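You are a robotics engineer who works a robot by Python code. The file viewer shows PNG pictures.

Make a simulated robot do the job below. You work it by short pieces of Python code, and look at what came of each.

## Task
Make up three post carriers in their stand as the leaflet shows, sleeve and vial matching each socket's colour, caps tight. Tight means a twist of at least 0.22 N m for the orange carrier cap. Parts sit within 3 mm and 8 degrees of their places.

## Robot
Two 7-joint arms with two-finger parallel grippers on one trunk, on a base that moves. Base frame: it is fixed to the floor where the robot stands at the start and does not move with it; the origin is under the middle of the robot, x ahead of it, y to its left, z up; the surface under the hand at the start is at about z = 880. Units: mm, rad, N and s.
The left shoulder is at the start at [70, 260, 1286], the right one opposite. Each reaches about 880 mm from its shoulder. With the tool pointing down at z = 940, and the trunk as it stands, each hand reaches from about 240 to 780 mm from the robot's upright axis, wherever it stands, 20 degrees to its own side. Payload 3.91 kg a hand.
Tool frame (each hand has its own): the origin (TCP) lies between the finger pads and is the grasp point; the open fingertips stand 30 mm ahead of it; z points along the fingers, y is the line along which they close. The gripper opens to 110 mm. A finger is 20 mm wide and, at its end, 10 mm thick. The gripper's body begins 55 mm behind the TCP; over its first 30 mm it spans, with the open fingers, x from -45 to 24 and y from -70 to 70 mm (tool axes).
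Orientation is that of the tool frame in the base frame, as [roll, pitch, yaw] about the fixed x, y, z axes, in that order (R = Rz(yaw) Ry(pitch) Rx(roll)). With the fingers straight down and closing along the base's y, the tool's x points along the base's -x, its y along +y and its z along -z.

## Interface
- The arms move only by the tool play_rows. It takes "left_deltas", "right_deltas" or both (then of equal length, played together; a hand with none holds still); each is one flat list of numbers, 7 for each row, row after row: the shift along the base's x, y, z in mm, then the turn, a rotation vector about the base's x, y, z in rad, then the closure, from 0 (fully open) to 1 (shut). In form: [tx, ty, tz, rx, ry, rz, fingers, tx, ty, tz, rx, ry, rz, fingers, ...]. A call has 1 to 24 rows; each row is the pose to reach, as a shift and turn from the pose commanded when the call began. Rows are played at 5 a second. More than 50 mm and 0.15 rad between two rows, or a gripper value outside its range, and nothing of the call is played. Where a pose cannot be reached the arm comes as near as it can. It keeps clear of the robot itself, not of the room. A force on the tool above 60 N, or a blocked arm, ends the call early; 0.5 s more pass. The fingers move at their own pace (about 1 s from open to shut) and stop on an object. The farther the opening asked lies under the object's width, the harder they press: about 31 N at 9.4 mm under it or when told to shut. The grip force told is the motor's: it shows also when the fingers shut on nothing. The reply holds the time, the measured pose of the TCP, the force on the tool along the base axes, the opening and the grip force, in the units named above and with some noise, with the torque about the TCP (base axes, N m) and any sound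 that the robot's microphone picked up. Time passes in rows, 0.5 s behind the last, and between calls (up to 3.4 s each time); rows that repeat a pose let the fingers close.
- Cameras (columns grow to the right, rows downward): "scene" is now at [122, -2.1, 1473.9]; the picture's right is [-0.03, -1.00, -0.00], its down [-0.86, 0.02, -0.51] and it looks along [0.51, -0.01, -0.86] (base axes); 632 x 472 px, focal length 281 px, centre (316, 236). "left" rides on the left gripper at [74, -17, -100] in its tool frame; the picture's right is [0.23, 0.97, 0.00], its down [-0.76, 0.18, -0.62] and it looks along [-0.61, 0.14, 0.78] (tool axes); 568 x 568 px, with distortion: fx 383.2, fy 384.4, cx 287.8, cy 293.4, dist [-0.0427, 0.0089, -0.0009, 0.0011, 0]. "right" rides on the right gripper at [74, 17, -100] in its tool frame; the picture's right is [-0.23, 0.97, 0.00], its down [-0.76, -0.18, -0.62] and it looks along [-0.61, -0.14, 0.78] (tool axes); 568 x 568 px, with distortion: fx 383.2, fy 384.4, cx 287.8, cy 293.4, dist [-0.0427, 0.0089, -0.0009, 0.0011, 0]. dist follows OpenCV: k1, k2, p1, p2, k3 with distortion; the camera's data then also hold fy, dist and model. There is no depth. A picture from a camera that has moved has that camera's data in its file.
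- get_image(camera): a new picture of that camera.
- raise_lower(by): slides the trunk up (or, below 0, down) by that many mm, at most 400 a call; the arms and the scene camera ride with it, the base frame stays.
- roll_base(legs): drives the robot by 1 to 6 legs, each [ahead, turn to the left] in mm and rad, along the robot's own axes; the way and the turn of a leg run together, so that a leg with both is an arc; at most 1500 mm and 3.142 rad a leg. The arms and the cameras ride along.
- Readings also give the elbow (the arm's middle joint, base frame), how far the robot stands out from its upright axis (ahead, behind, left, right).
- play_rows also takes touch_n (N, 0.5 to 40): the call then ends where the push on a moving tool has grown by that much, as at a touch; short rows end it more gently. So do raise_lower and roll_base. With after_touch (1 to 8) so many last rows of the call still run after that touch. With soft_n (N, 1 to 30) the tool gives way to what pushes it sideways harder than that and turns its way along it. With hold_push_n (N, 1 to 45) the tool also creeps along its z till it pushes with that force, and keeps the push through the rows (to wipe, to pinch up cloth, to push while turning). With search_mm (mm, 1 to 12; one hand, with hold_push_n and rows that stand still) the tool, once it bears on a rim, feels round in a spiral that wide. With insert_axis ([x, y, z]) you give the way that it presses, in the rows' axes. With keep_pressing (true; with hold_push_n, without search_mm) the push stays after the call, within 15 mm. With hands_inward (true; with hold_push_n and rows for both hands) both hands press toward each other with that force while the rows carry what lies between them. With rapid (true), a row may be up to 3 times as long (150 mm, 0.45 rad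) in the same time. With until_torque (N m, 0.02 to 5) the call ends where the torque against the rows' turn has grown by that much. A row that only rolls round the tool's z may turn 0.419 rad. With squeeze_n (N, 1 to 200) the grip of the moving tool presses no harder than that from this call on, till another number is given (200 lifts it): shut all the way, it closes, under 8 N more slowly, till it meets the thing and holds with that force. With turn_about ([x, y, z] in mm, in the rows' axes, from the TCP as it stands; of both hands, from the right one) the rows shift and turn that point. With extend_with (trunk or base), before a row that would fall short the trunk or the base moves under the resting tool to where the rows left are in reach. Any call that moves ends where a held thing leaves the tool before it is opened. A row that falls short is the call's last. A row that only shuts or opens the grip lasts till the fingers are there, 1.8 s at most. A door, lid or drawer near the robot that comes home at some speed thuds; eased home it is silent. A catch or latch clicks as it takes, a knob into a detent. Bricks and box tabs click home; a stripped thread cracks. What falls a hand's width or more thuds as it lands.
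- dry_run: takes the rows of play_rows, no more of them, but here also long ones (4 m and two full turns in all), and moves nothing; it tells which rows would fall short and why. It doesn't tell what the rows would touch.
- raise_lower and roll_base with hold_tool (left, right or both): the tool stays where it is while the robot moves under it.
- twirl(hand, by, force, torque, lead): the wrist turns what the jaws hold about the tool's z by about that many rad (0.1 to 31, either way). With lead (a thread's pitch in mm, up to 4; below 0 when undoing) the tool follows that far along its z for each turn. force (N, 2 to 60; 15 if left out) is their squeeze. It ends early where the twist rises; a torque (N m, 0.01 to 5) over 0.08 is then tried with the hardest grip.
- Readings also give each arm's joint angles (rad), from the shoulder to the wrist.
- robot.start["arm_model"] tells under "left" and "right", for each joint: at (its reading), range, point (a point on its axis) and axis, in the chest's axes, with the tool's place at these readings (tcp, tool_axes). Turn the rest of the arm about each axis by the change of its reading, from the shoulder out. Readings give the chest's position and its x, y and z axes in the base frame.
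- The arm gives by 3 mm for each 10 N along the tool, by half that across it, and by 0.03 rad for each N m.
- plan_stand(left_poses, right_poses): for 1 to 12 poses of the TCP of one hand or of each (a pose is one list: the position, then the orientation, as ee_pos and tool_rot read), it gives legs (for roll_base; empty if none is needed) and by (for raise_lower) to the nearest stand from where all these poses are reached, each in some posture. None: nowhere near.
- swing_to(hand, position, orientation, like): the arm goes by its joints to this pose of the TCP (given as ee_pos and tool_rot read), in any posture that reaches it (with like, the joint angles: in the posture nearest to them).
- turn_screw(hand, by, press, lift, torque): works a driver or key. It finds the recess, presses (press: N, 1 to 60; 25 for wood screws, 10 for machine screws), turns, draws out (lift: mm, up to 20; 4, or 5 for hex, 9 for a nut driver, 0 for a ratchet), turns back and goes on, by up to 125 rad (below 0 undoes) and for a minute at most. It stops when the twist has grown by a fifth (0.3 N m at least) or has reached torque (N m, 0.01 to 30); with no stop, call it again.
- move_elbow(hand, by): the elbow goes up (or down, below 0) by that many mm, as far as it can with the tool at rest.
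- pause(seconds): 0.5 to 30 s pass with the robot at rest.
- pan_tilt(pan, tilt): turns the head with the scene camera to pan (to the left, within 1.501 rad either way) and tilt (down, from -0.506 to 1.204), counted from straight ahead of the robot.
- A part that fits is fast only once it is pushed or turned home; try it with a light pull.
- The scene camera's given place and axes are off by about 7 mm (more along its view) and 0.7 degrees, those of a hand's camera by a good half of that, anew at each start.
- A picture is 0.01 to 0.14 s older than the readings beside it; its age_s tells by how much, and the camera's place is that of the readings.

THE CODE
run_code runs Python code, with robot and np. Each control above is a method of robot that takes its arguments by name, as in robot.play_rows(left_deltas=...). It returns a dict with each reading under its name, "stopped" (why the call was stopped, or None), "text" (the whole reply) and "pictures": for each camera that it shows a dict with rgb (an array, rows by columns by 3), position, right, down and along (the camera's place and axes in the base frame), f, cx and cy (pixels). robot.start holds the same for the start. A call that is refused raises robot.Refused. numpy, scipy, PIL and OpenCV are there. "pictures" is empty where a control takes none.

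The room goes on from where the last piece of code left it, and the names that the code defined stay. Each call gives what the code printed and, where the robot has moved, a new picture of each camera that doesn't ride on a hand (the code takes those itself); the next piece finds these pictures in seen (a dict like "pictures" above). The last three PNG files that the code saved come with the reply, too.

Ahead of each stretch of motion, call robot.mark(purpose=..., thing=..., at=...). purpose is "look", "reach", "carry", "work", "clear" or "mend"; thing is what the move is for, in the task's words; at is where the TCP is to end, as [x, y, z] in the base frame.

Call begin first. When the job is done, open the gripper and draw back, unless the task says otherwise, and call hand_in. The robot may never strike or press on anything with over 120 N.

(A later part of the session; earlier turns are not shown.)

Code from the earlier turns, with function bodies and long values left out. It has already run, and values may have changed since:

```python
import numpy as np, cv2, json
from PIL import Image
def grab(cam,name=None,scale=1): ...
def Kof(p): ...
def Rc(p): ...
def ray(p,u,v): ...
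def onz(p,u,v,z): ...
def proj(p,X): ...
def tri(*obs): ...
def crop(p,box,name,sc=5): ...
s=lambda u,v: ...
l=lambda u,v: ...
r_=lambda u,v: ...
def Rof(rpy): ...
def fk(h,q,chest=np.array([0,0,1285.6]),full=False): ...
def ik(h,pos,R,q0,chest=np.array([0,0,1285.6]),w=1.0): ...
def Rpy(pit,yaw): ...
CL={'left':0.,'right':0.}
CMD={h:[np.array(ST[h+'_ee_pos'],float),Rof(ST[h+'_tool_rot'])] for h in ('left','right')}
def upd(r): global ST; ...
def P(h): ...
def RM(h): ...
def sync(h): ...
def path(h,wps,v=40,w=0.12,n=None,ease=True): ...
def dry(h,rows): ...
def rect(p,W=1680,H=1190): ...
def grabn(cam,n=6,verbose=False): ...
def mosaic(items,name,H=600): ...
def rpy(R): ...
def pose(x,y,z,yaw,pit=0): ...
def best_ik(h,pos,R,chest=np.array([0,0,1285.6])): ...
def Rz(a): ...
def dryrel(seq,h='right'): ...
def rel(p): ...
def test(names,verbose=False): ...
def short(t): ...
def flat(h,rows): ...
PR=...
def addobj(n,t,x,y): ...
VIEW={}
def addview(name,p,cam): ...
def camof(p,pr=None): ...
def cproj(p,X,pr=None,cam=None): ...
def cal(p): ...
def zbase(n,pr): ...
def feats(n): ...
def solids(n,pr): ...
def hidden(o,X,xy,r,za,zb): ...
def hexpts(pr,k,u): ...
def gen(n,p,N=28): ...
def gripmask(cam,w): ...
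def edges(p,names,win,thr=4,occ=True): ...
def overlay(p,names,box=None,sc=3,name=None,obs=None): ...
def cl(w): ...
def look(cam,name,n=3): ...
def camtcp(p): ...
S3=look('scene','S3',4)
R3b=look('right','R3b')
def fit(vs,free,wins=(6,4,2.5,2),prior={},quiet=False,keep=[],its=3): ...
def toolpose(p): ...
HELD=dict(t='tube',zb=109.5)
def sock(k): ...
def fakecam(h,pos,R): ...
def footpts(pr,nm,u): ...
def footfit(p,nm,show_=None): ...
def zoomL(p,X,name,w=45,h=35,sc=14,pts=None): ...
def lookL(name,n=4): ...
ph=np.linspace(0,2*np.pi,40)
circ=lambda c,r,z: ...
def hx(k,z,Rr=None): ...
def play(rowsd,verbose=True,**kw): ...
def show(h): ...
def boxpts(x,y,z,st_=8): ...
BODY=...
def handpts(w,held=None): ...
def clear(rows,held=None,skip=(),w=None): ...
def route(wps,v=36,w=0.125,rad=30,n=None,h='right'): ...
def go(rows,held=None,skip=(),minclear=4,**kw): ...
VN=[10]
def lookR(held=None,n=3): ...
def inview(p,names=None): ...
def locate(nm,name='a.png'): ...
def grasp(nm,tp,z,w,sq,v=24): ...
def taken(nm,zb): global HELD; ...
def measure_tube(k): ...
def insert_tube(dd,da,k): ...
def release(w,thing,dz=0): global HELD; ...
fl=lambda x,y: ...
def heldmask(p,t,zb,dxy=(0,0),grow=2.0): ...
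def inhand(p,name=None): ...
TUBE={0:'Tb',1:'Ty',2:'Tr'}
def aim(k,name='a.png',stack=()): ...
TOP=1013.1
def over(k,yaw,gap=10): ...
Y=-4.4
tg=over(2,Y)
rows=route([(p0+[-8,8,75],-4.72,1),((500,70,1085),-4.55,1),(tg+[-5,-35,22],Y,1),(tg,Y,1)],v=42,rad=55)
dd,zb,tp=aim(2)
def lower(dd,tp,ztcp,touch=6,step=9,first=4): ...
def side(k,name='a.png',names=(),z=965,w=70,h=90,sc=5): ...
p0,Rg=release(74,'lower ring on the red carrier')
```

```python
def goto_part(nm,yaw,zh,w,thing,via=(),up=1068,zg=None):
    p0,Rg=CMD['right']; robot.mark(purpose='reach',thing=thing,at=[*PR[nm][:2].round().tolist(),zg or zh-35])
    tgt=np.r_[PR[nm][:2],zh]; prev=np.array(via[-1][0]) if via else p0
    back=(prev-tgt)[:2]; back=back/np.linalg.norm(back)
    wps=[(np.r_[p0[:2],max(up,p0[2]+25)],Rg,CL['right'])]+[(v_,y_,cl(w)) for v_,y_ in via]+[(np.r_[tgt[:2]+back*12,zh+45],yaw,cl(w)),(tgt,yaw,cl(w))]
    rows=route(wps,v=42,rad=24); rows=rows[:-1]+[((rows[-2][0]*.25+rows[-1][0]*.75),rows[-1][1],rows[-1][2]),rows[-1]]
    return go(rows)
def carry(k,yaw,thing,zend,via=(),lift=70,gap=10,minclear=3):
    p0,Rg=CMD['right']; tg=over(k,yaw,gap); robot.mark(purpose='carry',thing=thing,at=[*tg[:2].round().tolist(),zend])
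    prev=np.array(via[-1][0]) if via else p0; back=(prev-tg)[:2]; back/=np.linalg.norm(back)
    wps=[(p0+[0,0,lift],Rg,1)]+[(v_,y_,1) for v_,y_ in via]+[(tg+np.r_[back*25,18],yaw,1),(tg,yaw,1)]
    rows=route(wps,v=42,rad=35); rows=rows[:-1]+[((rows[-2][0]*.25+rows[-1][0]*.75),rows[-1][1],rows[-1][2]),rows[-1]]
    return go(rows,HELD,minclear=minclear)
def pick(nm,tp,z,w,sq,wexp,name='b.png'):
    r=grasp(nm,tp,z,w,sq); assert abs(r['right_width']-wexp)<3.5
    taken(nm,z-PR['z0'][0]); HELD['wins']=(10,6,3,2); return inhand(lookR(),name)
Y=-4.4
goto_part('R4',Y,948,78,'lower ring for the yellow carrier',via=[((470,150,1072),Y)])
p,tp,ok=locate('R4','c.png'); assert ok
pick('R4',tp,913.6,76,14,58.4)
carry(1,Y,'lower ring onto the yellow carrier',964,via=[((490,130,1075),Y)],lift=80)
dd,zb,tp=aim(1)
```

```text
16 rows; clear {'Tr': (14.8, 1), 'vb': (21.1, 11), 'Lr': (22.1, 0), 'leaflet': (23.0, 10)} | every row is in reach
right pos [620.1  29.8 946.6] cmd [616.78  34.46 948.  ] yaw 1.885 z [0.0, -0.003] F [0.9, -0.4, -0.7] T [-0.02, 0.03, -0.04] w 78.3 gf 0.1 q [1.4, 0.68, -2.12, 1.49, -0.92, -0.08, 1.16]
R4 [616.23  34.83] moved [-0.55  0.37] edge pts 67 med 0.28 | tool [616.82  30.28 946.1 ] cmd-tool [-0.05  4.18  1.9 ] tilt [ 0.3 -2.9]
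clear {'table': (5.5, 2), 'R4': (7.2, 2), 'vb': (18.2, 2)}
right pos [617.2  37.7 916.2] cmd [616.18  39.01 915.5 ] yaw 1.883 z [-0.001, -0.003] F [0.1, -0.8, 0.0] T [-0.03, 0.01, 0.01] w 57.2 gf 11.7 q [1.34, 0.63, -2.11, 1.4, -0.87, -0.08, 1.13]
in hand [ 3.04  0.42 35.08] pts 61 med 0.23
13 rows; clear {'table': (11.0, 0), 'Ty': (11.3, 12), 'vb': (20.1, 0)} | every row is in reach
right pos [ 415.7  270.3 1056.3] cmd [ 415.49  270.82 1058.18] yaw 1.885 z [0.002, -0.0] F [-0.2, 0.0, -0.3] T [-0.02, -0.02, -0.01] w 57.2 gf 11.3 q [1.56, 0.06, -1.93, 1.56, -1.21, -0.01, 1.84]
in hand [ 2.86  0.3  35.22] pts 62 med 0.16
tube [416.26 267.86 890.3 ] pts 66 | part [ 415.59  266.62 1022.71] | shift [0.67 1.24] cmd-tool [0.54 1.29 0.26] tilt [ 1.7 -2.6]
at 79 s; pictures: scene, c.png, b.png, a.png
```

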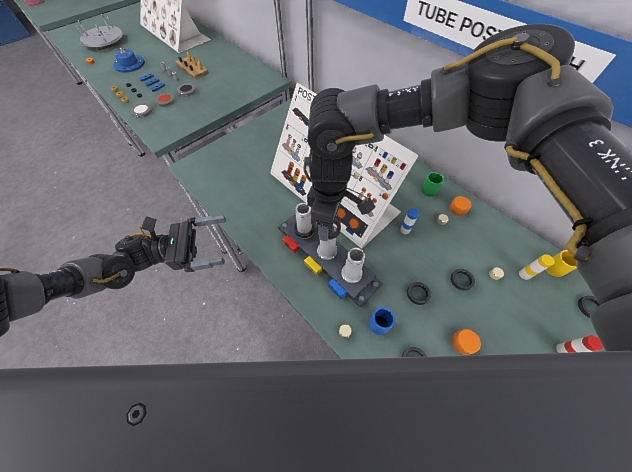

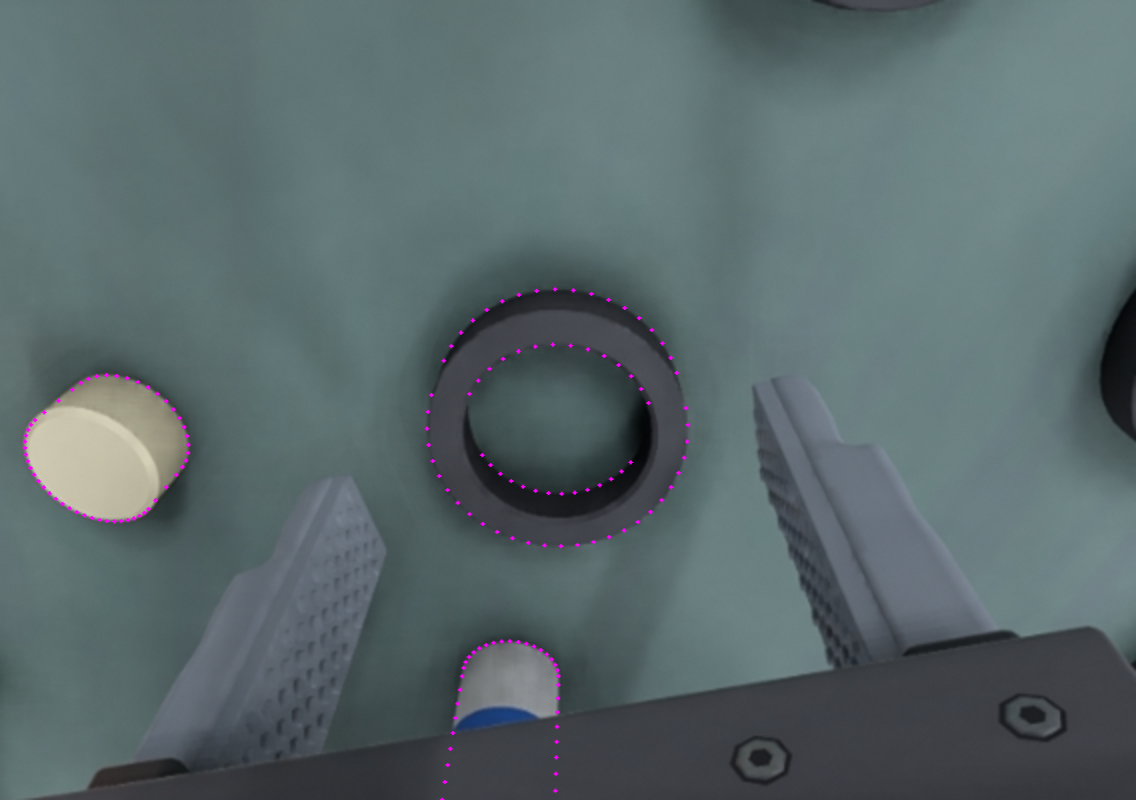

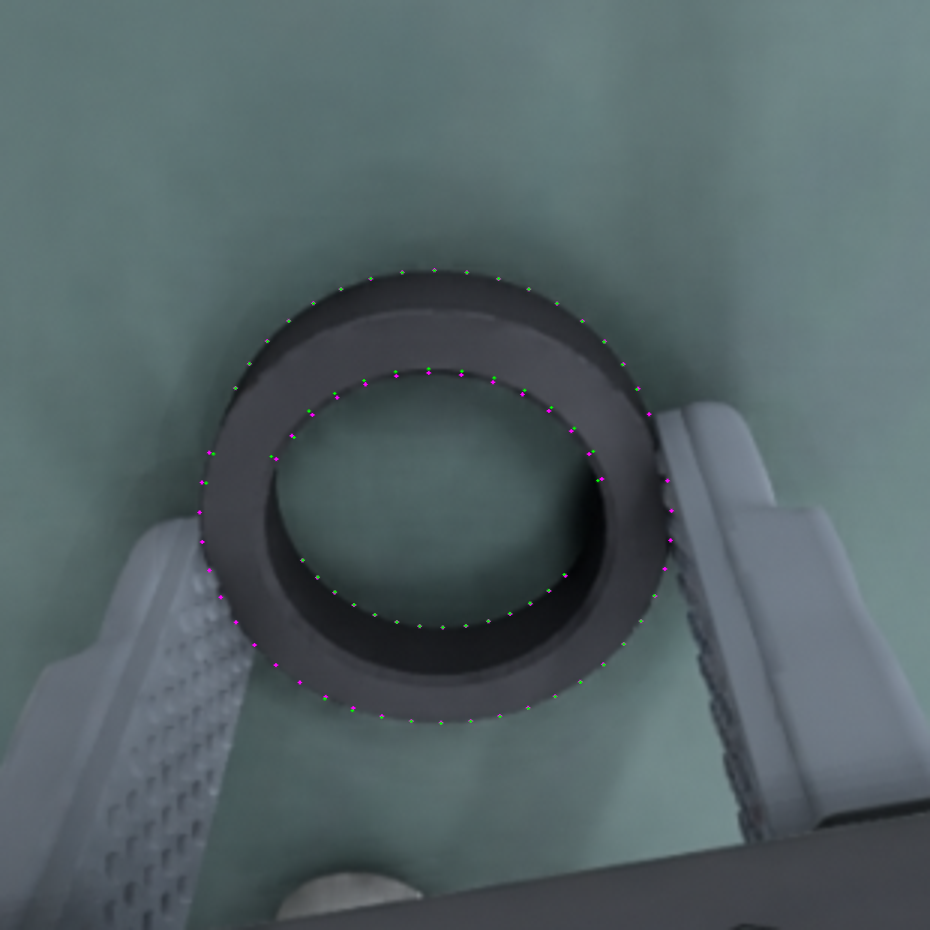

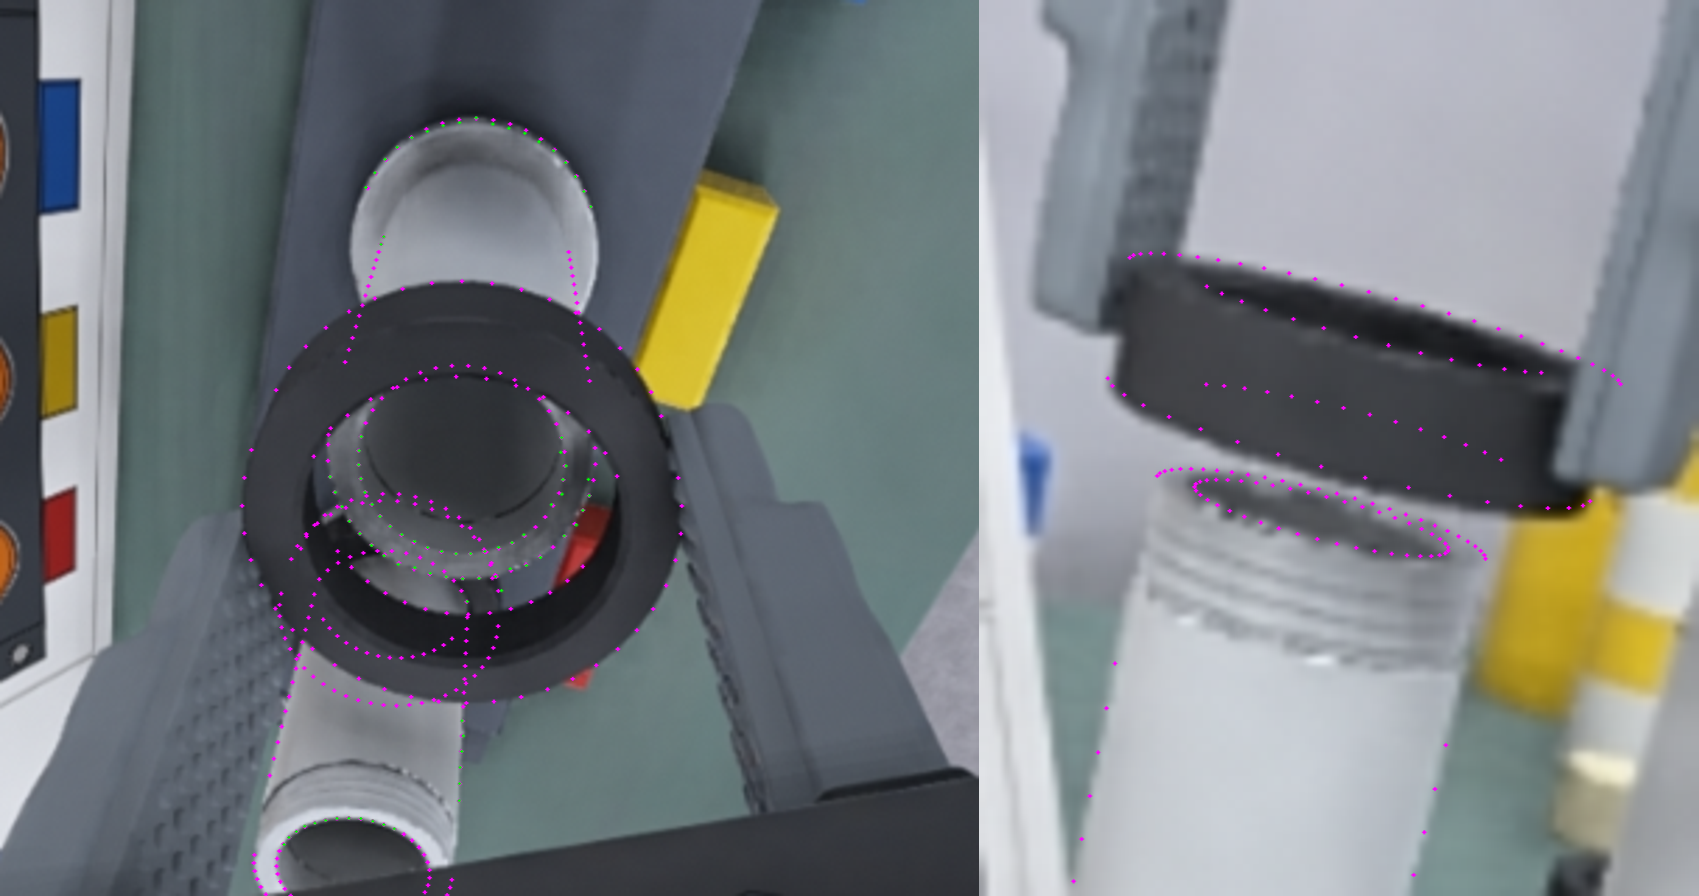

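```python
def lower(dd,tp,ztcp,touch=6,step=9,first=4):
    CMD['right'][0]=tp.copy()
    p0,Rg=CMD['right']; D=ztcp-tp[2]; n=max(2,int(np.ceil(abs(D+first)/step)))
    rows=[(p0+dd+[0,0,-first],Rg,1)]+[(p0+dd+[0,0,z],Rg,1) for z in np.linspace(-first,D,n+1)[1:]]
    return play({'right':rows},touch_n=touch)
def grasp(nm,tp,z,w,sq,v=24):
    p0,Rg=CMD['right']; e=p0-tp; tg=np.r_[PR[nm][:2],z]+e*[.25,.25,.5]; d=tg-p0
    mid=p0+[d[0],d[1],d[2]*.35]
    rows=route([(mid,Rg,cl(w+2)),(tg,Rg,cl(w))],v=v,rad=5)+[(tg,Rg,1.0)]
    print('clear',clear(rows[:-1],skip=()))
    r=play({'right':rows},squeeze_n=sq); return r
r=lower(dd,tp,964); assert not r['stopped']
release(74,'lower ring on the yellow carrier')
addobj('Ly','ring',0,0); PR['Ly']=np.r_[PR['Ty'][:2],911]
q=side(1,names=['Ly'])
```

```text
right pos [414.5 269.2 963.5] cmd [415.61 270.77 964.  ] yaw 1.885 z [0.002, -0.0] F [0.7, -0.2, -0.5] T [-0.01, 0.0, 0.03] w 57.2 gf 11.9 q [1.39, 0.01, -2.04, 1.37, -1.08, -0.09, 1.72]
at 84 s; pictures: scene, a.png
```

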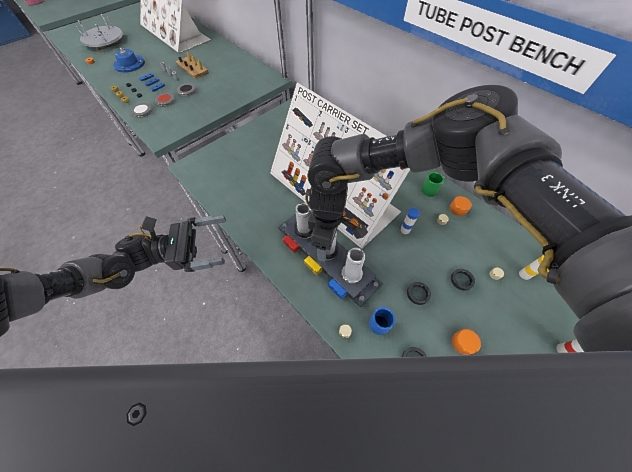

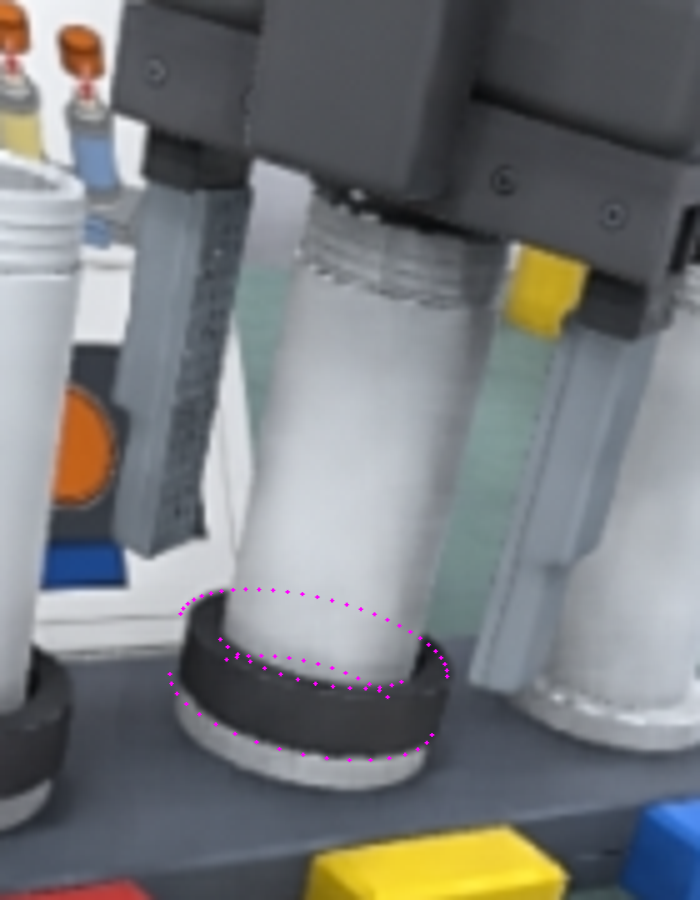

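```python
Y=-4.3
goto_part('R2',Y,948,78,'lower ring for the blue carrier',via=[((450,100,1068),Y)])
p,tp,ok=locate('R2','c.png'); assert ok
pick('R2',tp,913.6,76,14,58.4,None)
carry(0,Y,'lower ring onto the blue carrier',964,lift=110)
dd,zb,tp=aim(0)
```

```text
13 rows; clear {'Ty': (15.6, 0), 'Tr': (22.2, 0), 'Ly': (22.4, 0), 'Tb': (24.8, 4)} | every row is in reach
right pos [463.1   0.4 948.7] cmd [463.17   2.14 948.  ] yaw 1.987 z [-0.001, -0.002] F [-0.2, -0.2, 0.2] T [0.0, 0.01, 0.02] w 78.2 gf 0.1 q [1.34, 0.7, -2.12, 2.03, -0.99, -0.45, 1.48]
R2 [462.74   2.27] moved [-0.43  0.13] edge pts 73 med 0.33 | tool [462.85   1.13 947.52] cmd-tool [0.32 1.01 0.48] tilt [-2.9 -4.5]
clear {'table': (3.8, 2), 'R2': (8.3, 2)}
right pos [463.7   2.5 915.2] cmd [462.82   2.52 913.84] yaw 1.987 z [0.002, -0.003] F [0.1, -0.2, 0.8] T [0.0, 0.0, -0.01] w 57.3 gf 11.2 q [1.26, 0.68, -2.12, 1.93, -0.93, -0.48, 1.4]
in hand [-0.2   0.4  34.44] pts 60 med 0.16
10 rows; clear {'table': (10.0, 0), 'Tb': (12.8, 9)} | every row is in reach
right pos [ 400.   174.1 1058.1] cmd [ 398.97  174.39 1057.54] yaw 1.987 z [0.0, -0.004] F [0.6, -0.8, 0.0] T [-0.01, 0.01, -0.01] w 57.1 gf 15.1 q [1.57, 0.24, -1.96, 1.97, -1.21, -0.14, 1.95]
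in hand [-0.37  0.34 34.61] pts 60 med 0.11
tube [399.5 174.9 890.3] pts 68 | part [ 398.92  174.89 1024.51] | shift [0.58 0.  ] cmd-tool [-0.39 -0.44 -1.57] tilt [ 0.9 -3.8]
at 92 s; pictures: scene, c.png, a.png
```

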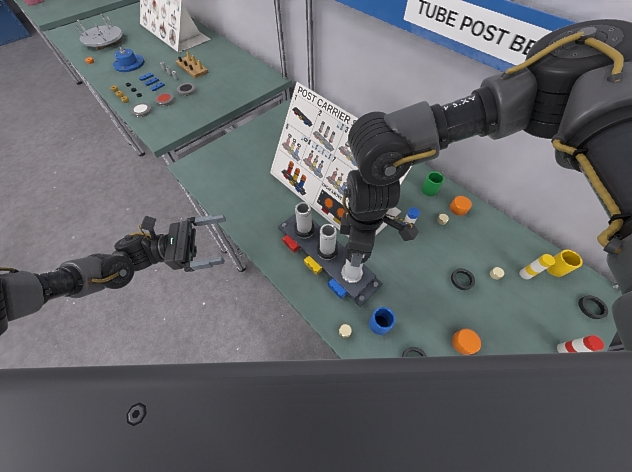

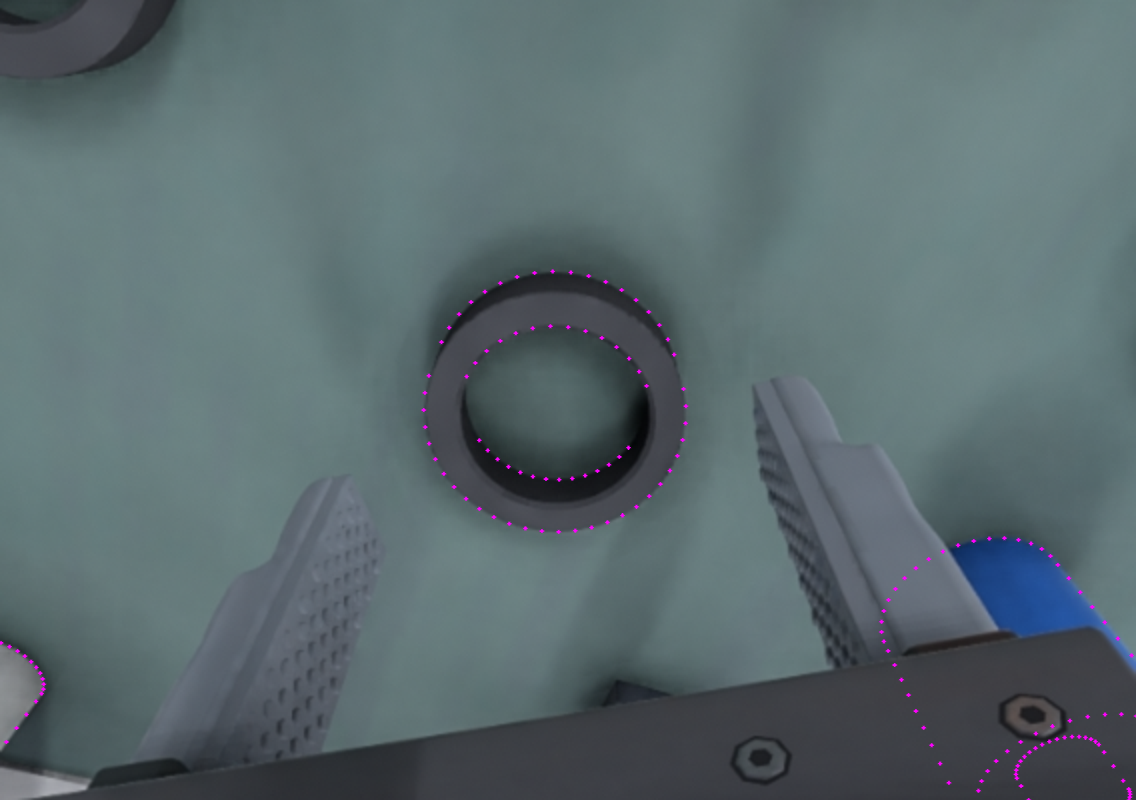

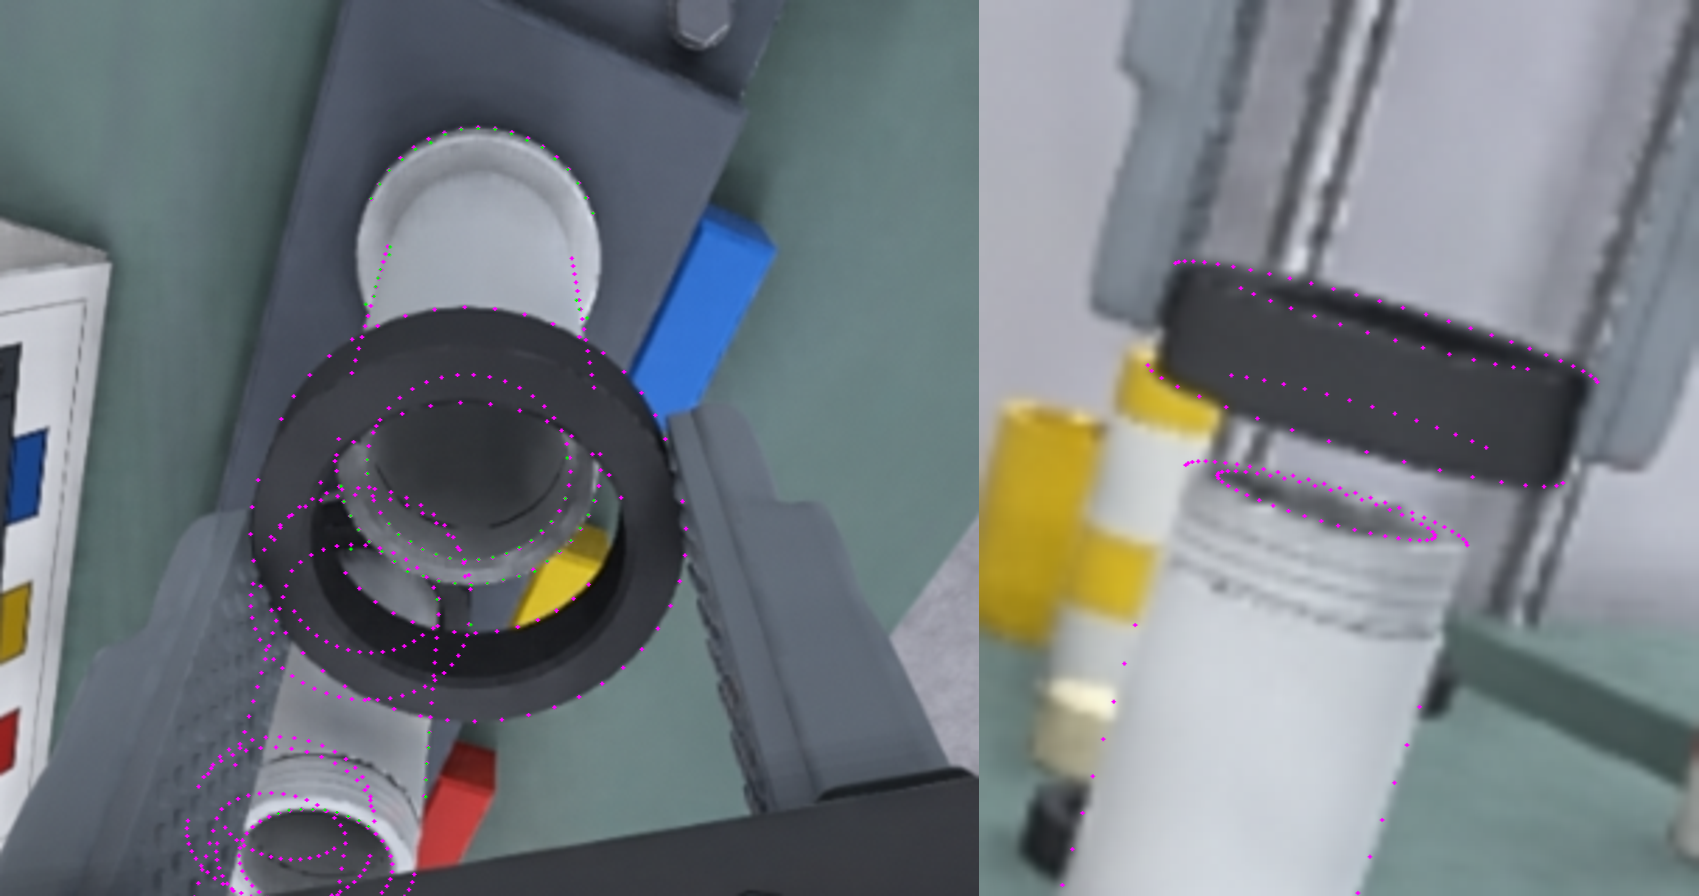

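```python
r=lower(dd*.6,tp,964); assert not r['stopped']
release(74,'lower ring on the blue carrier')
addobj('Lb','ring',0,0); PR['Lb']=np.r_[PR['Tb'][:2],911]
q=side(0,'b.png',names=['Lb'])
Y=-4.0
p0,Rg=CMD['right']; robot.mark(purpose='reach',thing='blue sleeve',at=[331,46,945])
rows=route([(np.r_[p0[:2],1068],Rg,cl(74)),((372,112,1050),-4.15,cl(72)),(np.r_[PR['slb']+[3,6],1002],Y,cl(70)),(np.r_[PR['slb'],982],Y,cl(70))],v=36,rad=22)
r=go(rows)
p,tp,ok=locate('slb','c.png')
```

```text
right pos [399.9 173.8 962.4] cmd [399.7  174.82 964.  ] yaw 1.987 z [0.002, -0.003] F [0.1, 0.3, 0.6] T [-0.01, -0.03, 0.01] w 57.1 gf 14.8 q [1.38, 0.21, -2.05, 1.77, -1.09, -0.28, 1.78]
9 rows; clear {'Tb': (9.0, 4), 'slb': (14.7, 8), 'Ty': (19.9, 0), 'Lb': (21.2, 0)} | every row is in reach
right pos [332.6  44.5 980.4] cmd [331.79  46.2  982.  ] yaw 2.283 z [-0.003, -0.0] F [-0.5, 0.2, 0.0] T [0.0, -0.03, -0.03] w 70.1 gf 0.0 q [1.34, 0.3, -2.14, 2.28, -1.2, -0.57, 1.87]
slb [331.97  46.35] moved [0.19 0.15] edge pts 80 med 0.18 | tool [331.83  45.58 980.24] cmd-tool [-0.04  0.62  1.76] tilt [-2.7  0.1]
at 99 s; pictures: scene, b.png, c.png
```

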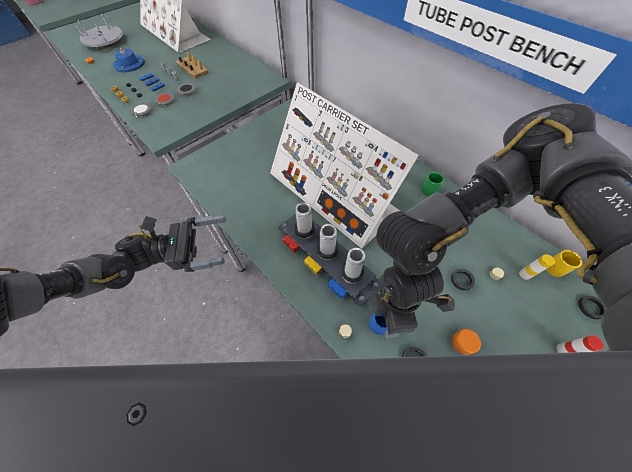

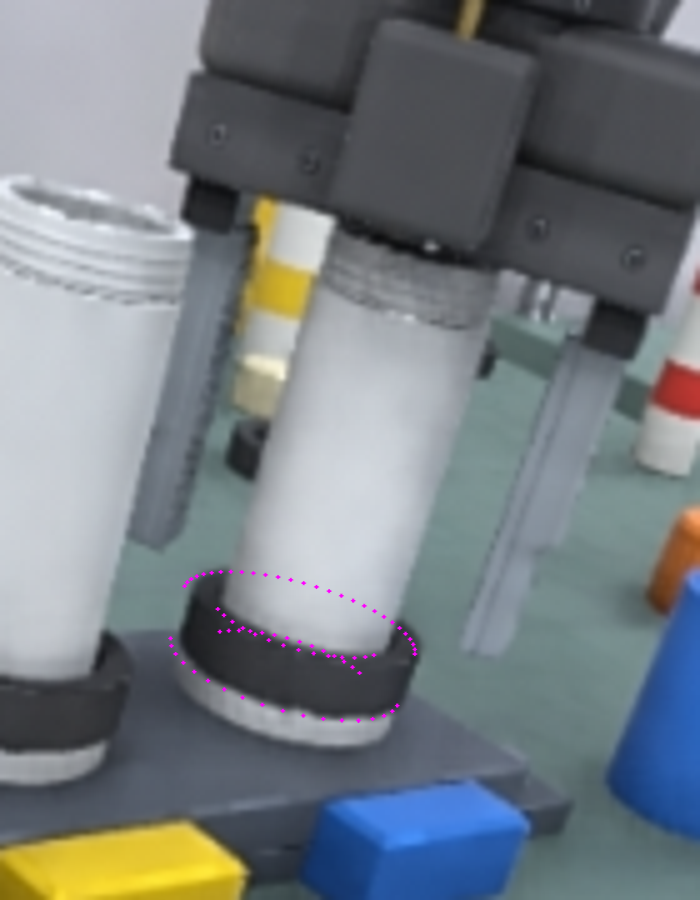

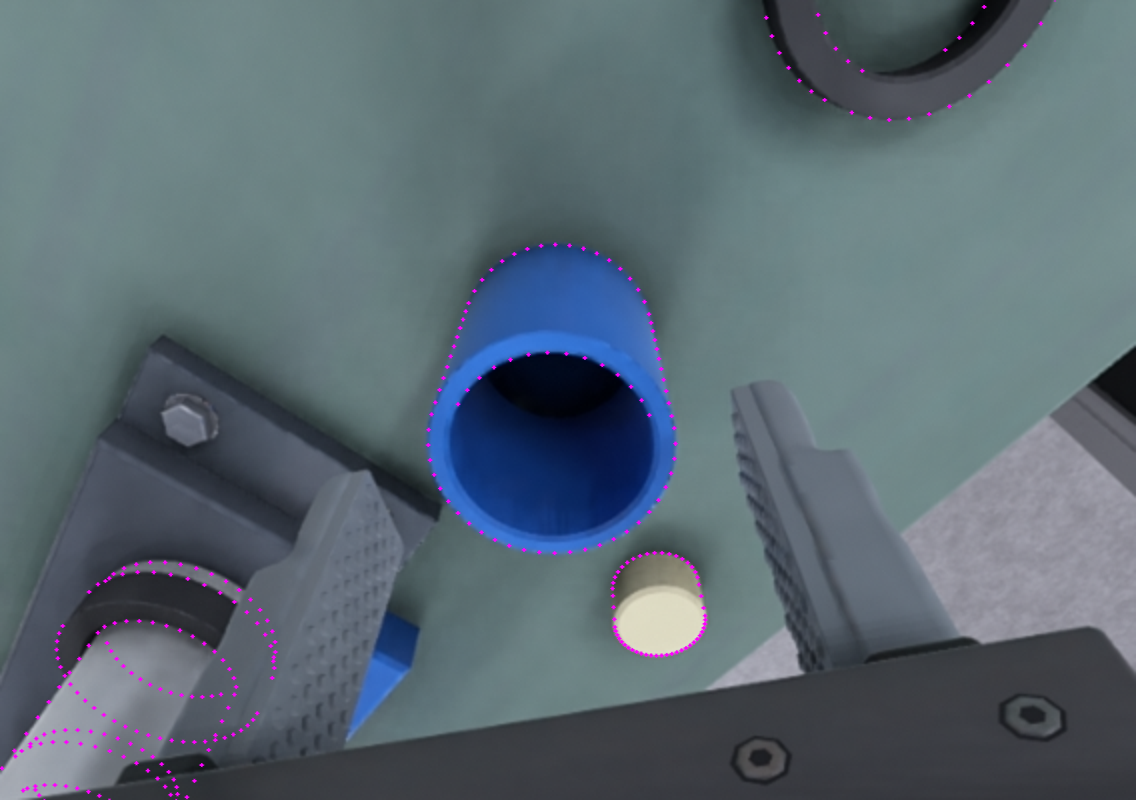

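```python
assert ok
pick('slb',tp,938,68,16,51.5)
Y=-4.0
carry(0,Y,'blue sleeve onto the blue carrier',982,via=[((378,100,1085),Y)],lift=50)
dd,zb,tp=aim(0)
```

```text
clear {'slb': (8.1, 3)}
right pos [333.5  46.5 936.6] cmd [331.96  46.5  938.88] yaw 2.282 z [0.004, 0.001] F [1.0, 1.3, 0.1] T [0.04, 0.01, -0.02] w 50.6 gf 15.4 q [1.24, 0.32, -2.15, 2.15, -1.14, -0.64, 1.72]
in hand [ 0.8   0.54 56.97] pts 52 med 0.15
9 rows; clear {'Tb': (10.6, 8), 'table': (12.2, 0)} | every row is in reach
right pos [ 400.7  177.8 1079.9] cmd [ 399.38  175.85 1080.07] yaw 2.284 z [0.004, 0.001] F [-0.1, 0.2, -0.1] T [-0.02, 0.04, -0.01] w 50.6 gf 15.5 q [1.62, 0.24, -1.95, 2.0, -1.21, -0.11, 1.67]
in hand [ 0.89  0.5  56.96] pts 52 med 0.22
tube [399.34 174.83 890.3 ] pts 27 | part [ 400.01  176.64 1021.95] | shift [-0.68 -1.81] cmd-tool [-0.28 -1.71  1.15] tilt [2.7 1.5]
at 104 s; pictures: scene, b.png, a.png
```

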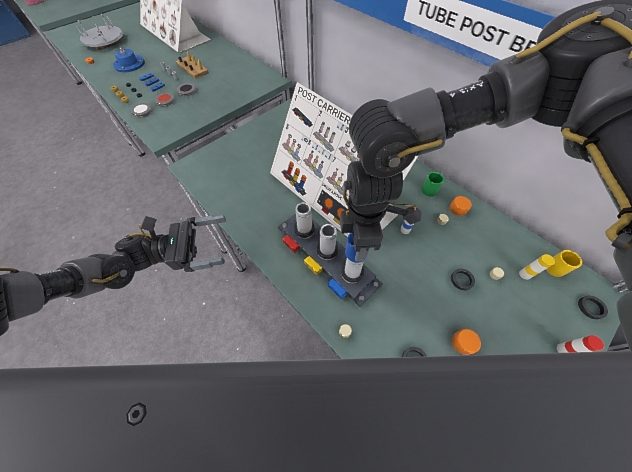

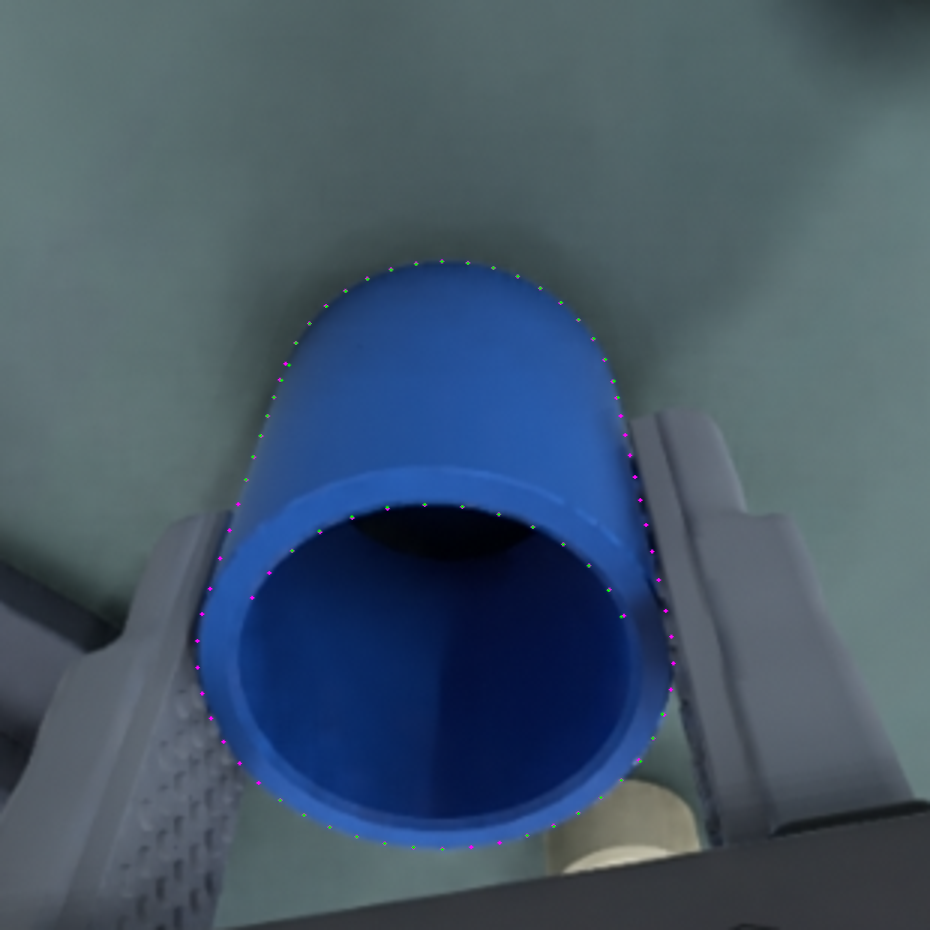

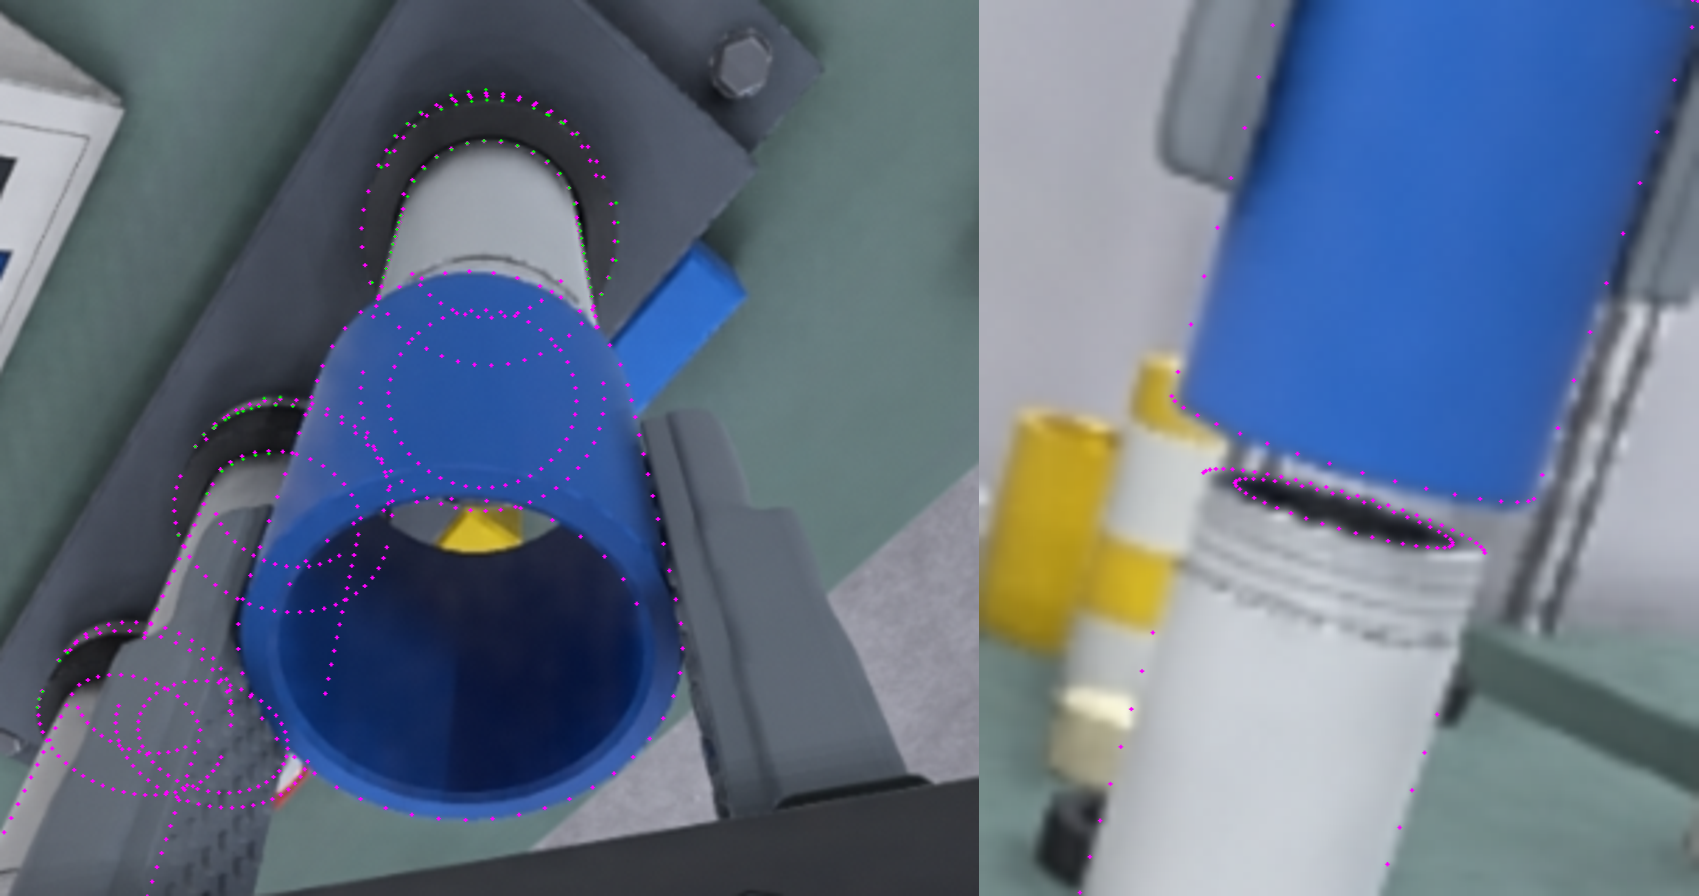

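```python
def lower(dd,tp,ztcp,touch=6,step=9,first=4,slow=0,trans=0.35):
    e=CMD['right'][0]-tp; CMD['right'][0]=tp+e*trans; d=np.r_[dd[:2]-e[:2]*trans,0]
    p0,Rg=CMD['right']; D=ztcp-p0[2]; n=max(2,int(np.ceil(abs(D+first+slow)/step)))
    zs=[-first]+list(np.linspace(-first,D+slow,n+1)[1:])+(list(np.linspace(D+slow,D,int(slow/2.5)+1)[1:]) if slow else [])
    return play({'right':[(p0+d+[0,0,z],Rg,1) for z in zs]},touch_n=touch)
r=lower(dd,tp,923.7+HELD['zb']-4,slow=7.5)
addobj('Sb','sleeve',0,0); PR['Sb']=np.r_[PR['Tb'][:2],923.7]
q=side(0,names=['Sb'])
```

```text
>> stopped in row 15 (right hand): the force on the tool changed by as much as was asked; the commanded pose now lies on the row's line, as far along as the tool got
right pos [398.2 174.9 984.3] cmd [398.99 175.75 984.16] yaw 2.284 z [0.004, 0.001] F [0.0, 1.2, 0.4] T [0.05, -0.03, -0.02] w 50.6 gf 15.3 q [1.43, 0.21, -2.05, 1.82, -1.1, -0.26, 1.52]
at 108 s; pictures: scene, a.png
```

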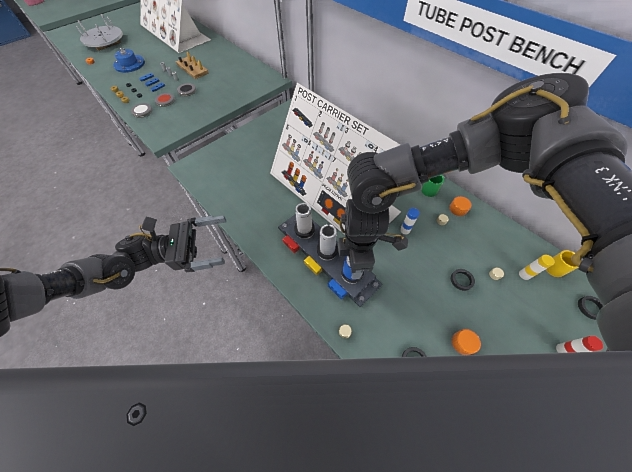

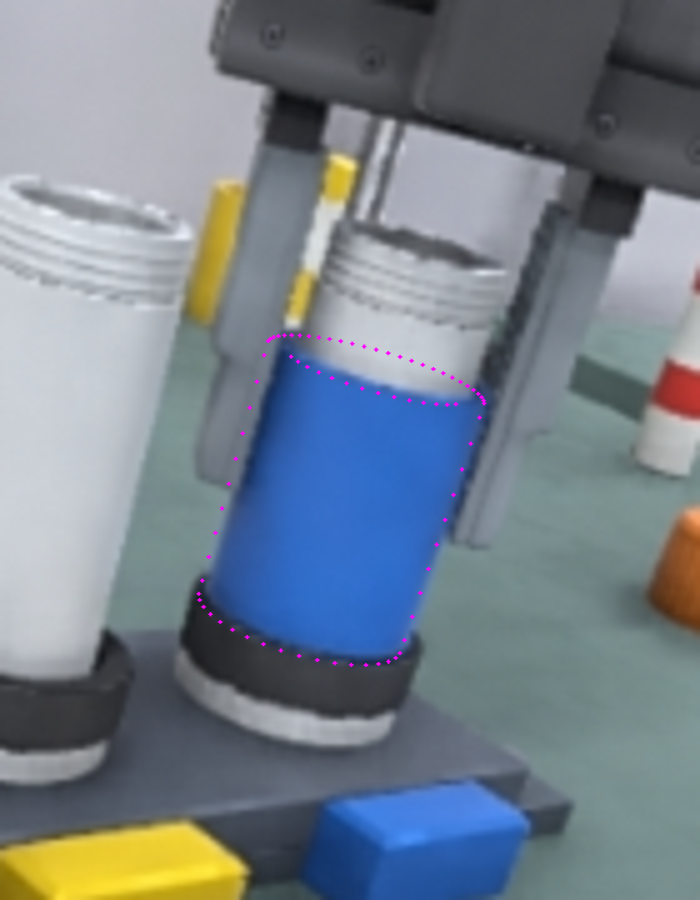

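```python
Sx=look('scene','Sx',3)
def wrist_overlay(p,tp,tR,name,box,sc):
    im=np.array(Image.fromarray(p['rgb']).crop(box).resize(((box[2]-box[0])*sc,(box[3]-box[1])*sc),Image.BICUBIC))
    for z,r_,col in ((-135,50,(255,0,255)),(-190,50,(0,255,0)),(-190,68,(0,255,255)),(-255,68,(255,255,0))):
        X=tp+np.c_[r_*np.cos(ph),r_*np.sin(ph),np.full(40,z)]@tR.T
        for q in cproj(p,X): cv2.circle(im,tuple(int(v) for v in ((q+.5-box[:2])*sc-.5)),2,col,-1,cv2.LINE_AA)
    for q in cproj(p,tp+BODY[:-160][::3]@tR.T): cv2.circle(im,tuple(int(v) for v in ((q+.5-box[:2])*sc-.5)),1,(255,128,0),-1)
    Image.fromarray(im).save(name)
wrist_overlay(S3,*toolpose(R3b),'a.png',(400,0,632,230),5)
wrist_overlay(Sx,P('right'),RM('right'),'b.png',(300,110,500,300),6)
pR5=[v for k,v in VIEW.items() if v['cam']=='right' and 'tcp' in v and np.linalg.norm(v['tcp']-[736,-127,948])<5][0]
c5=cal(pR5); print(onz(c5,0,135,880),onz(c5,85,308,880))
crop(pR5,(0,100,200,400),'c.png',3)
```

```text
[ 848.18 -184.2   880.  ] [866.16 -85.92 880.  ]
at 108 s; pictures: a.png, b.png, c.png
```

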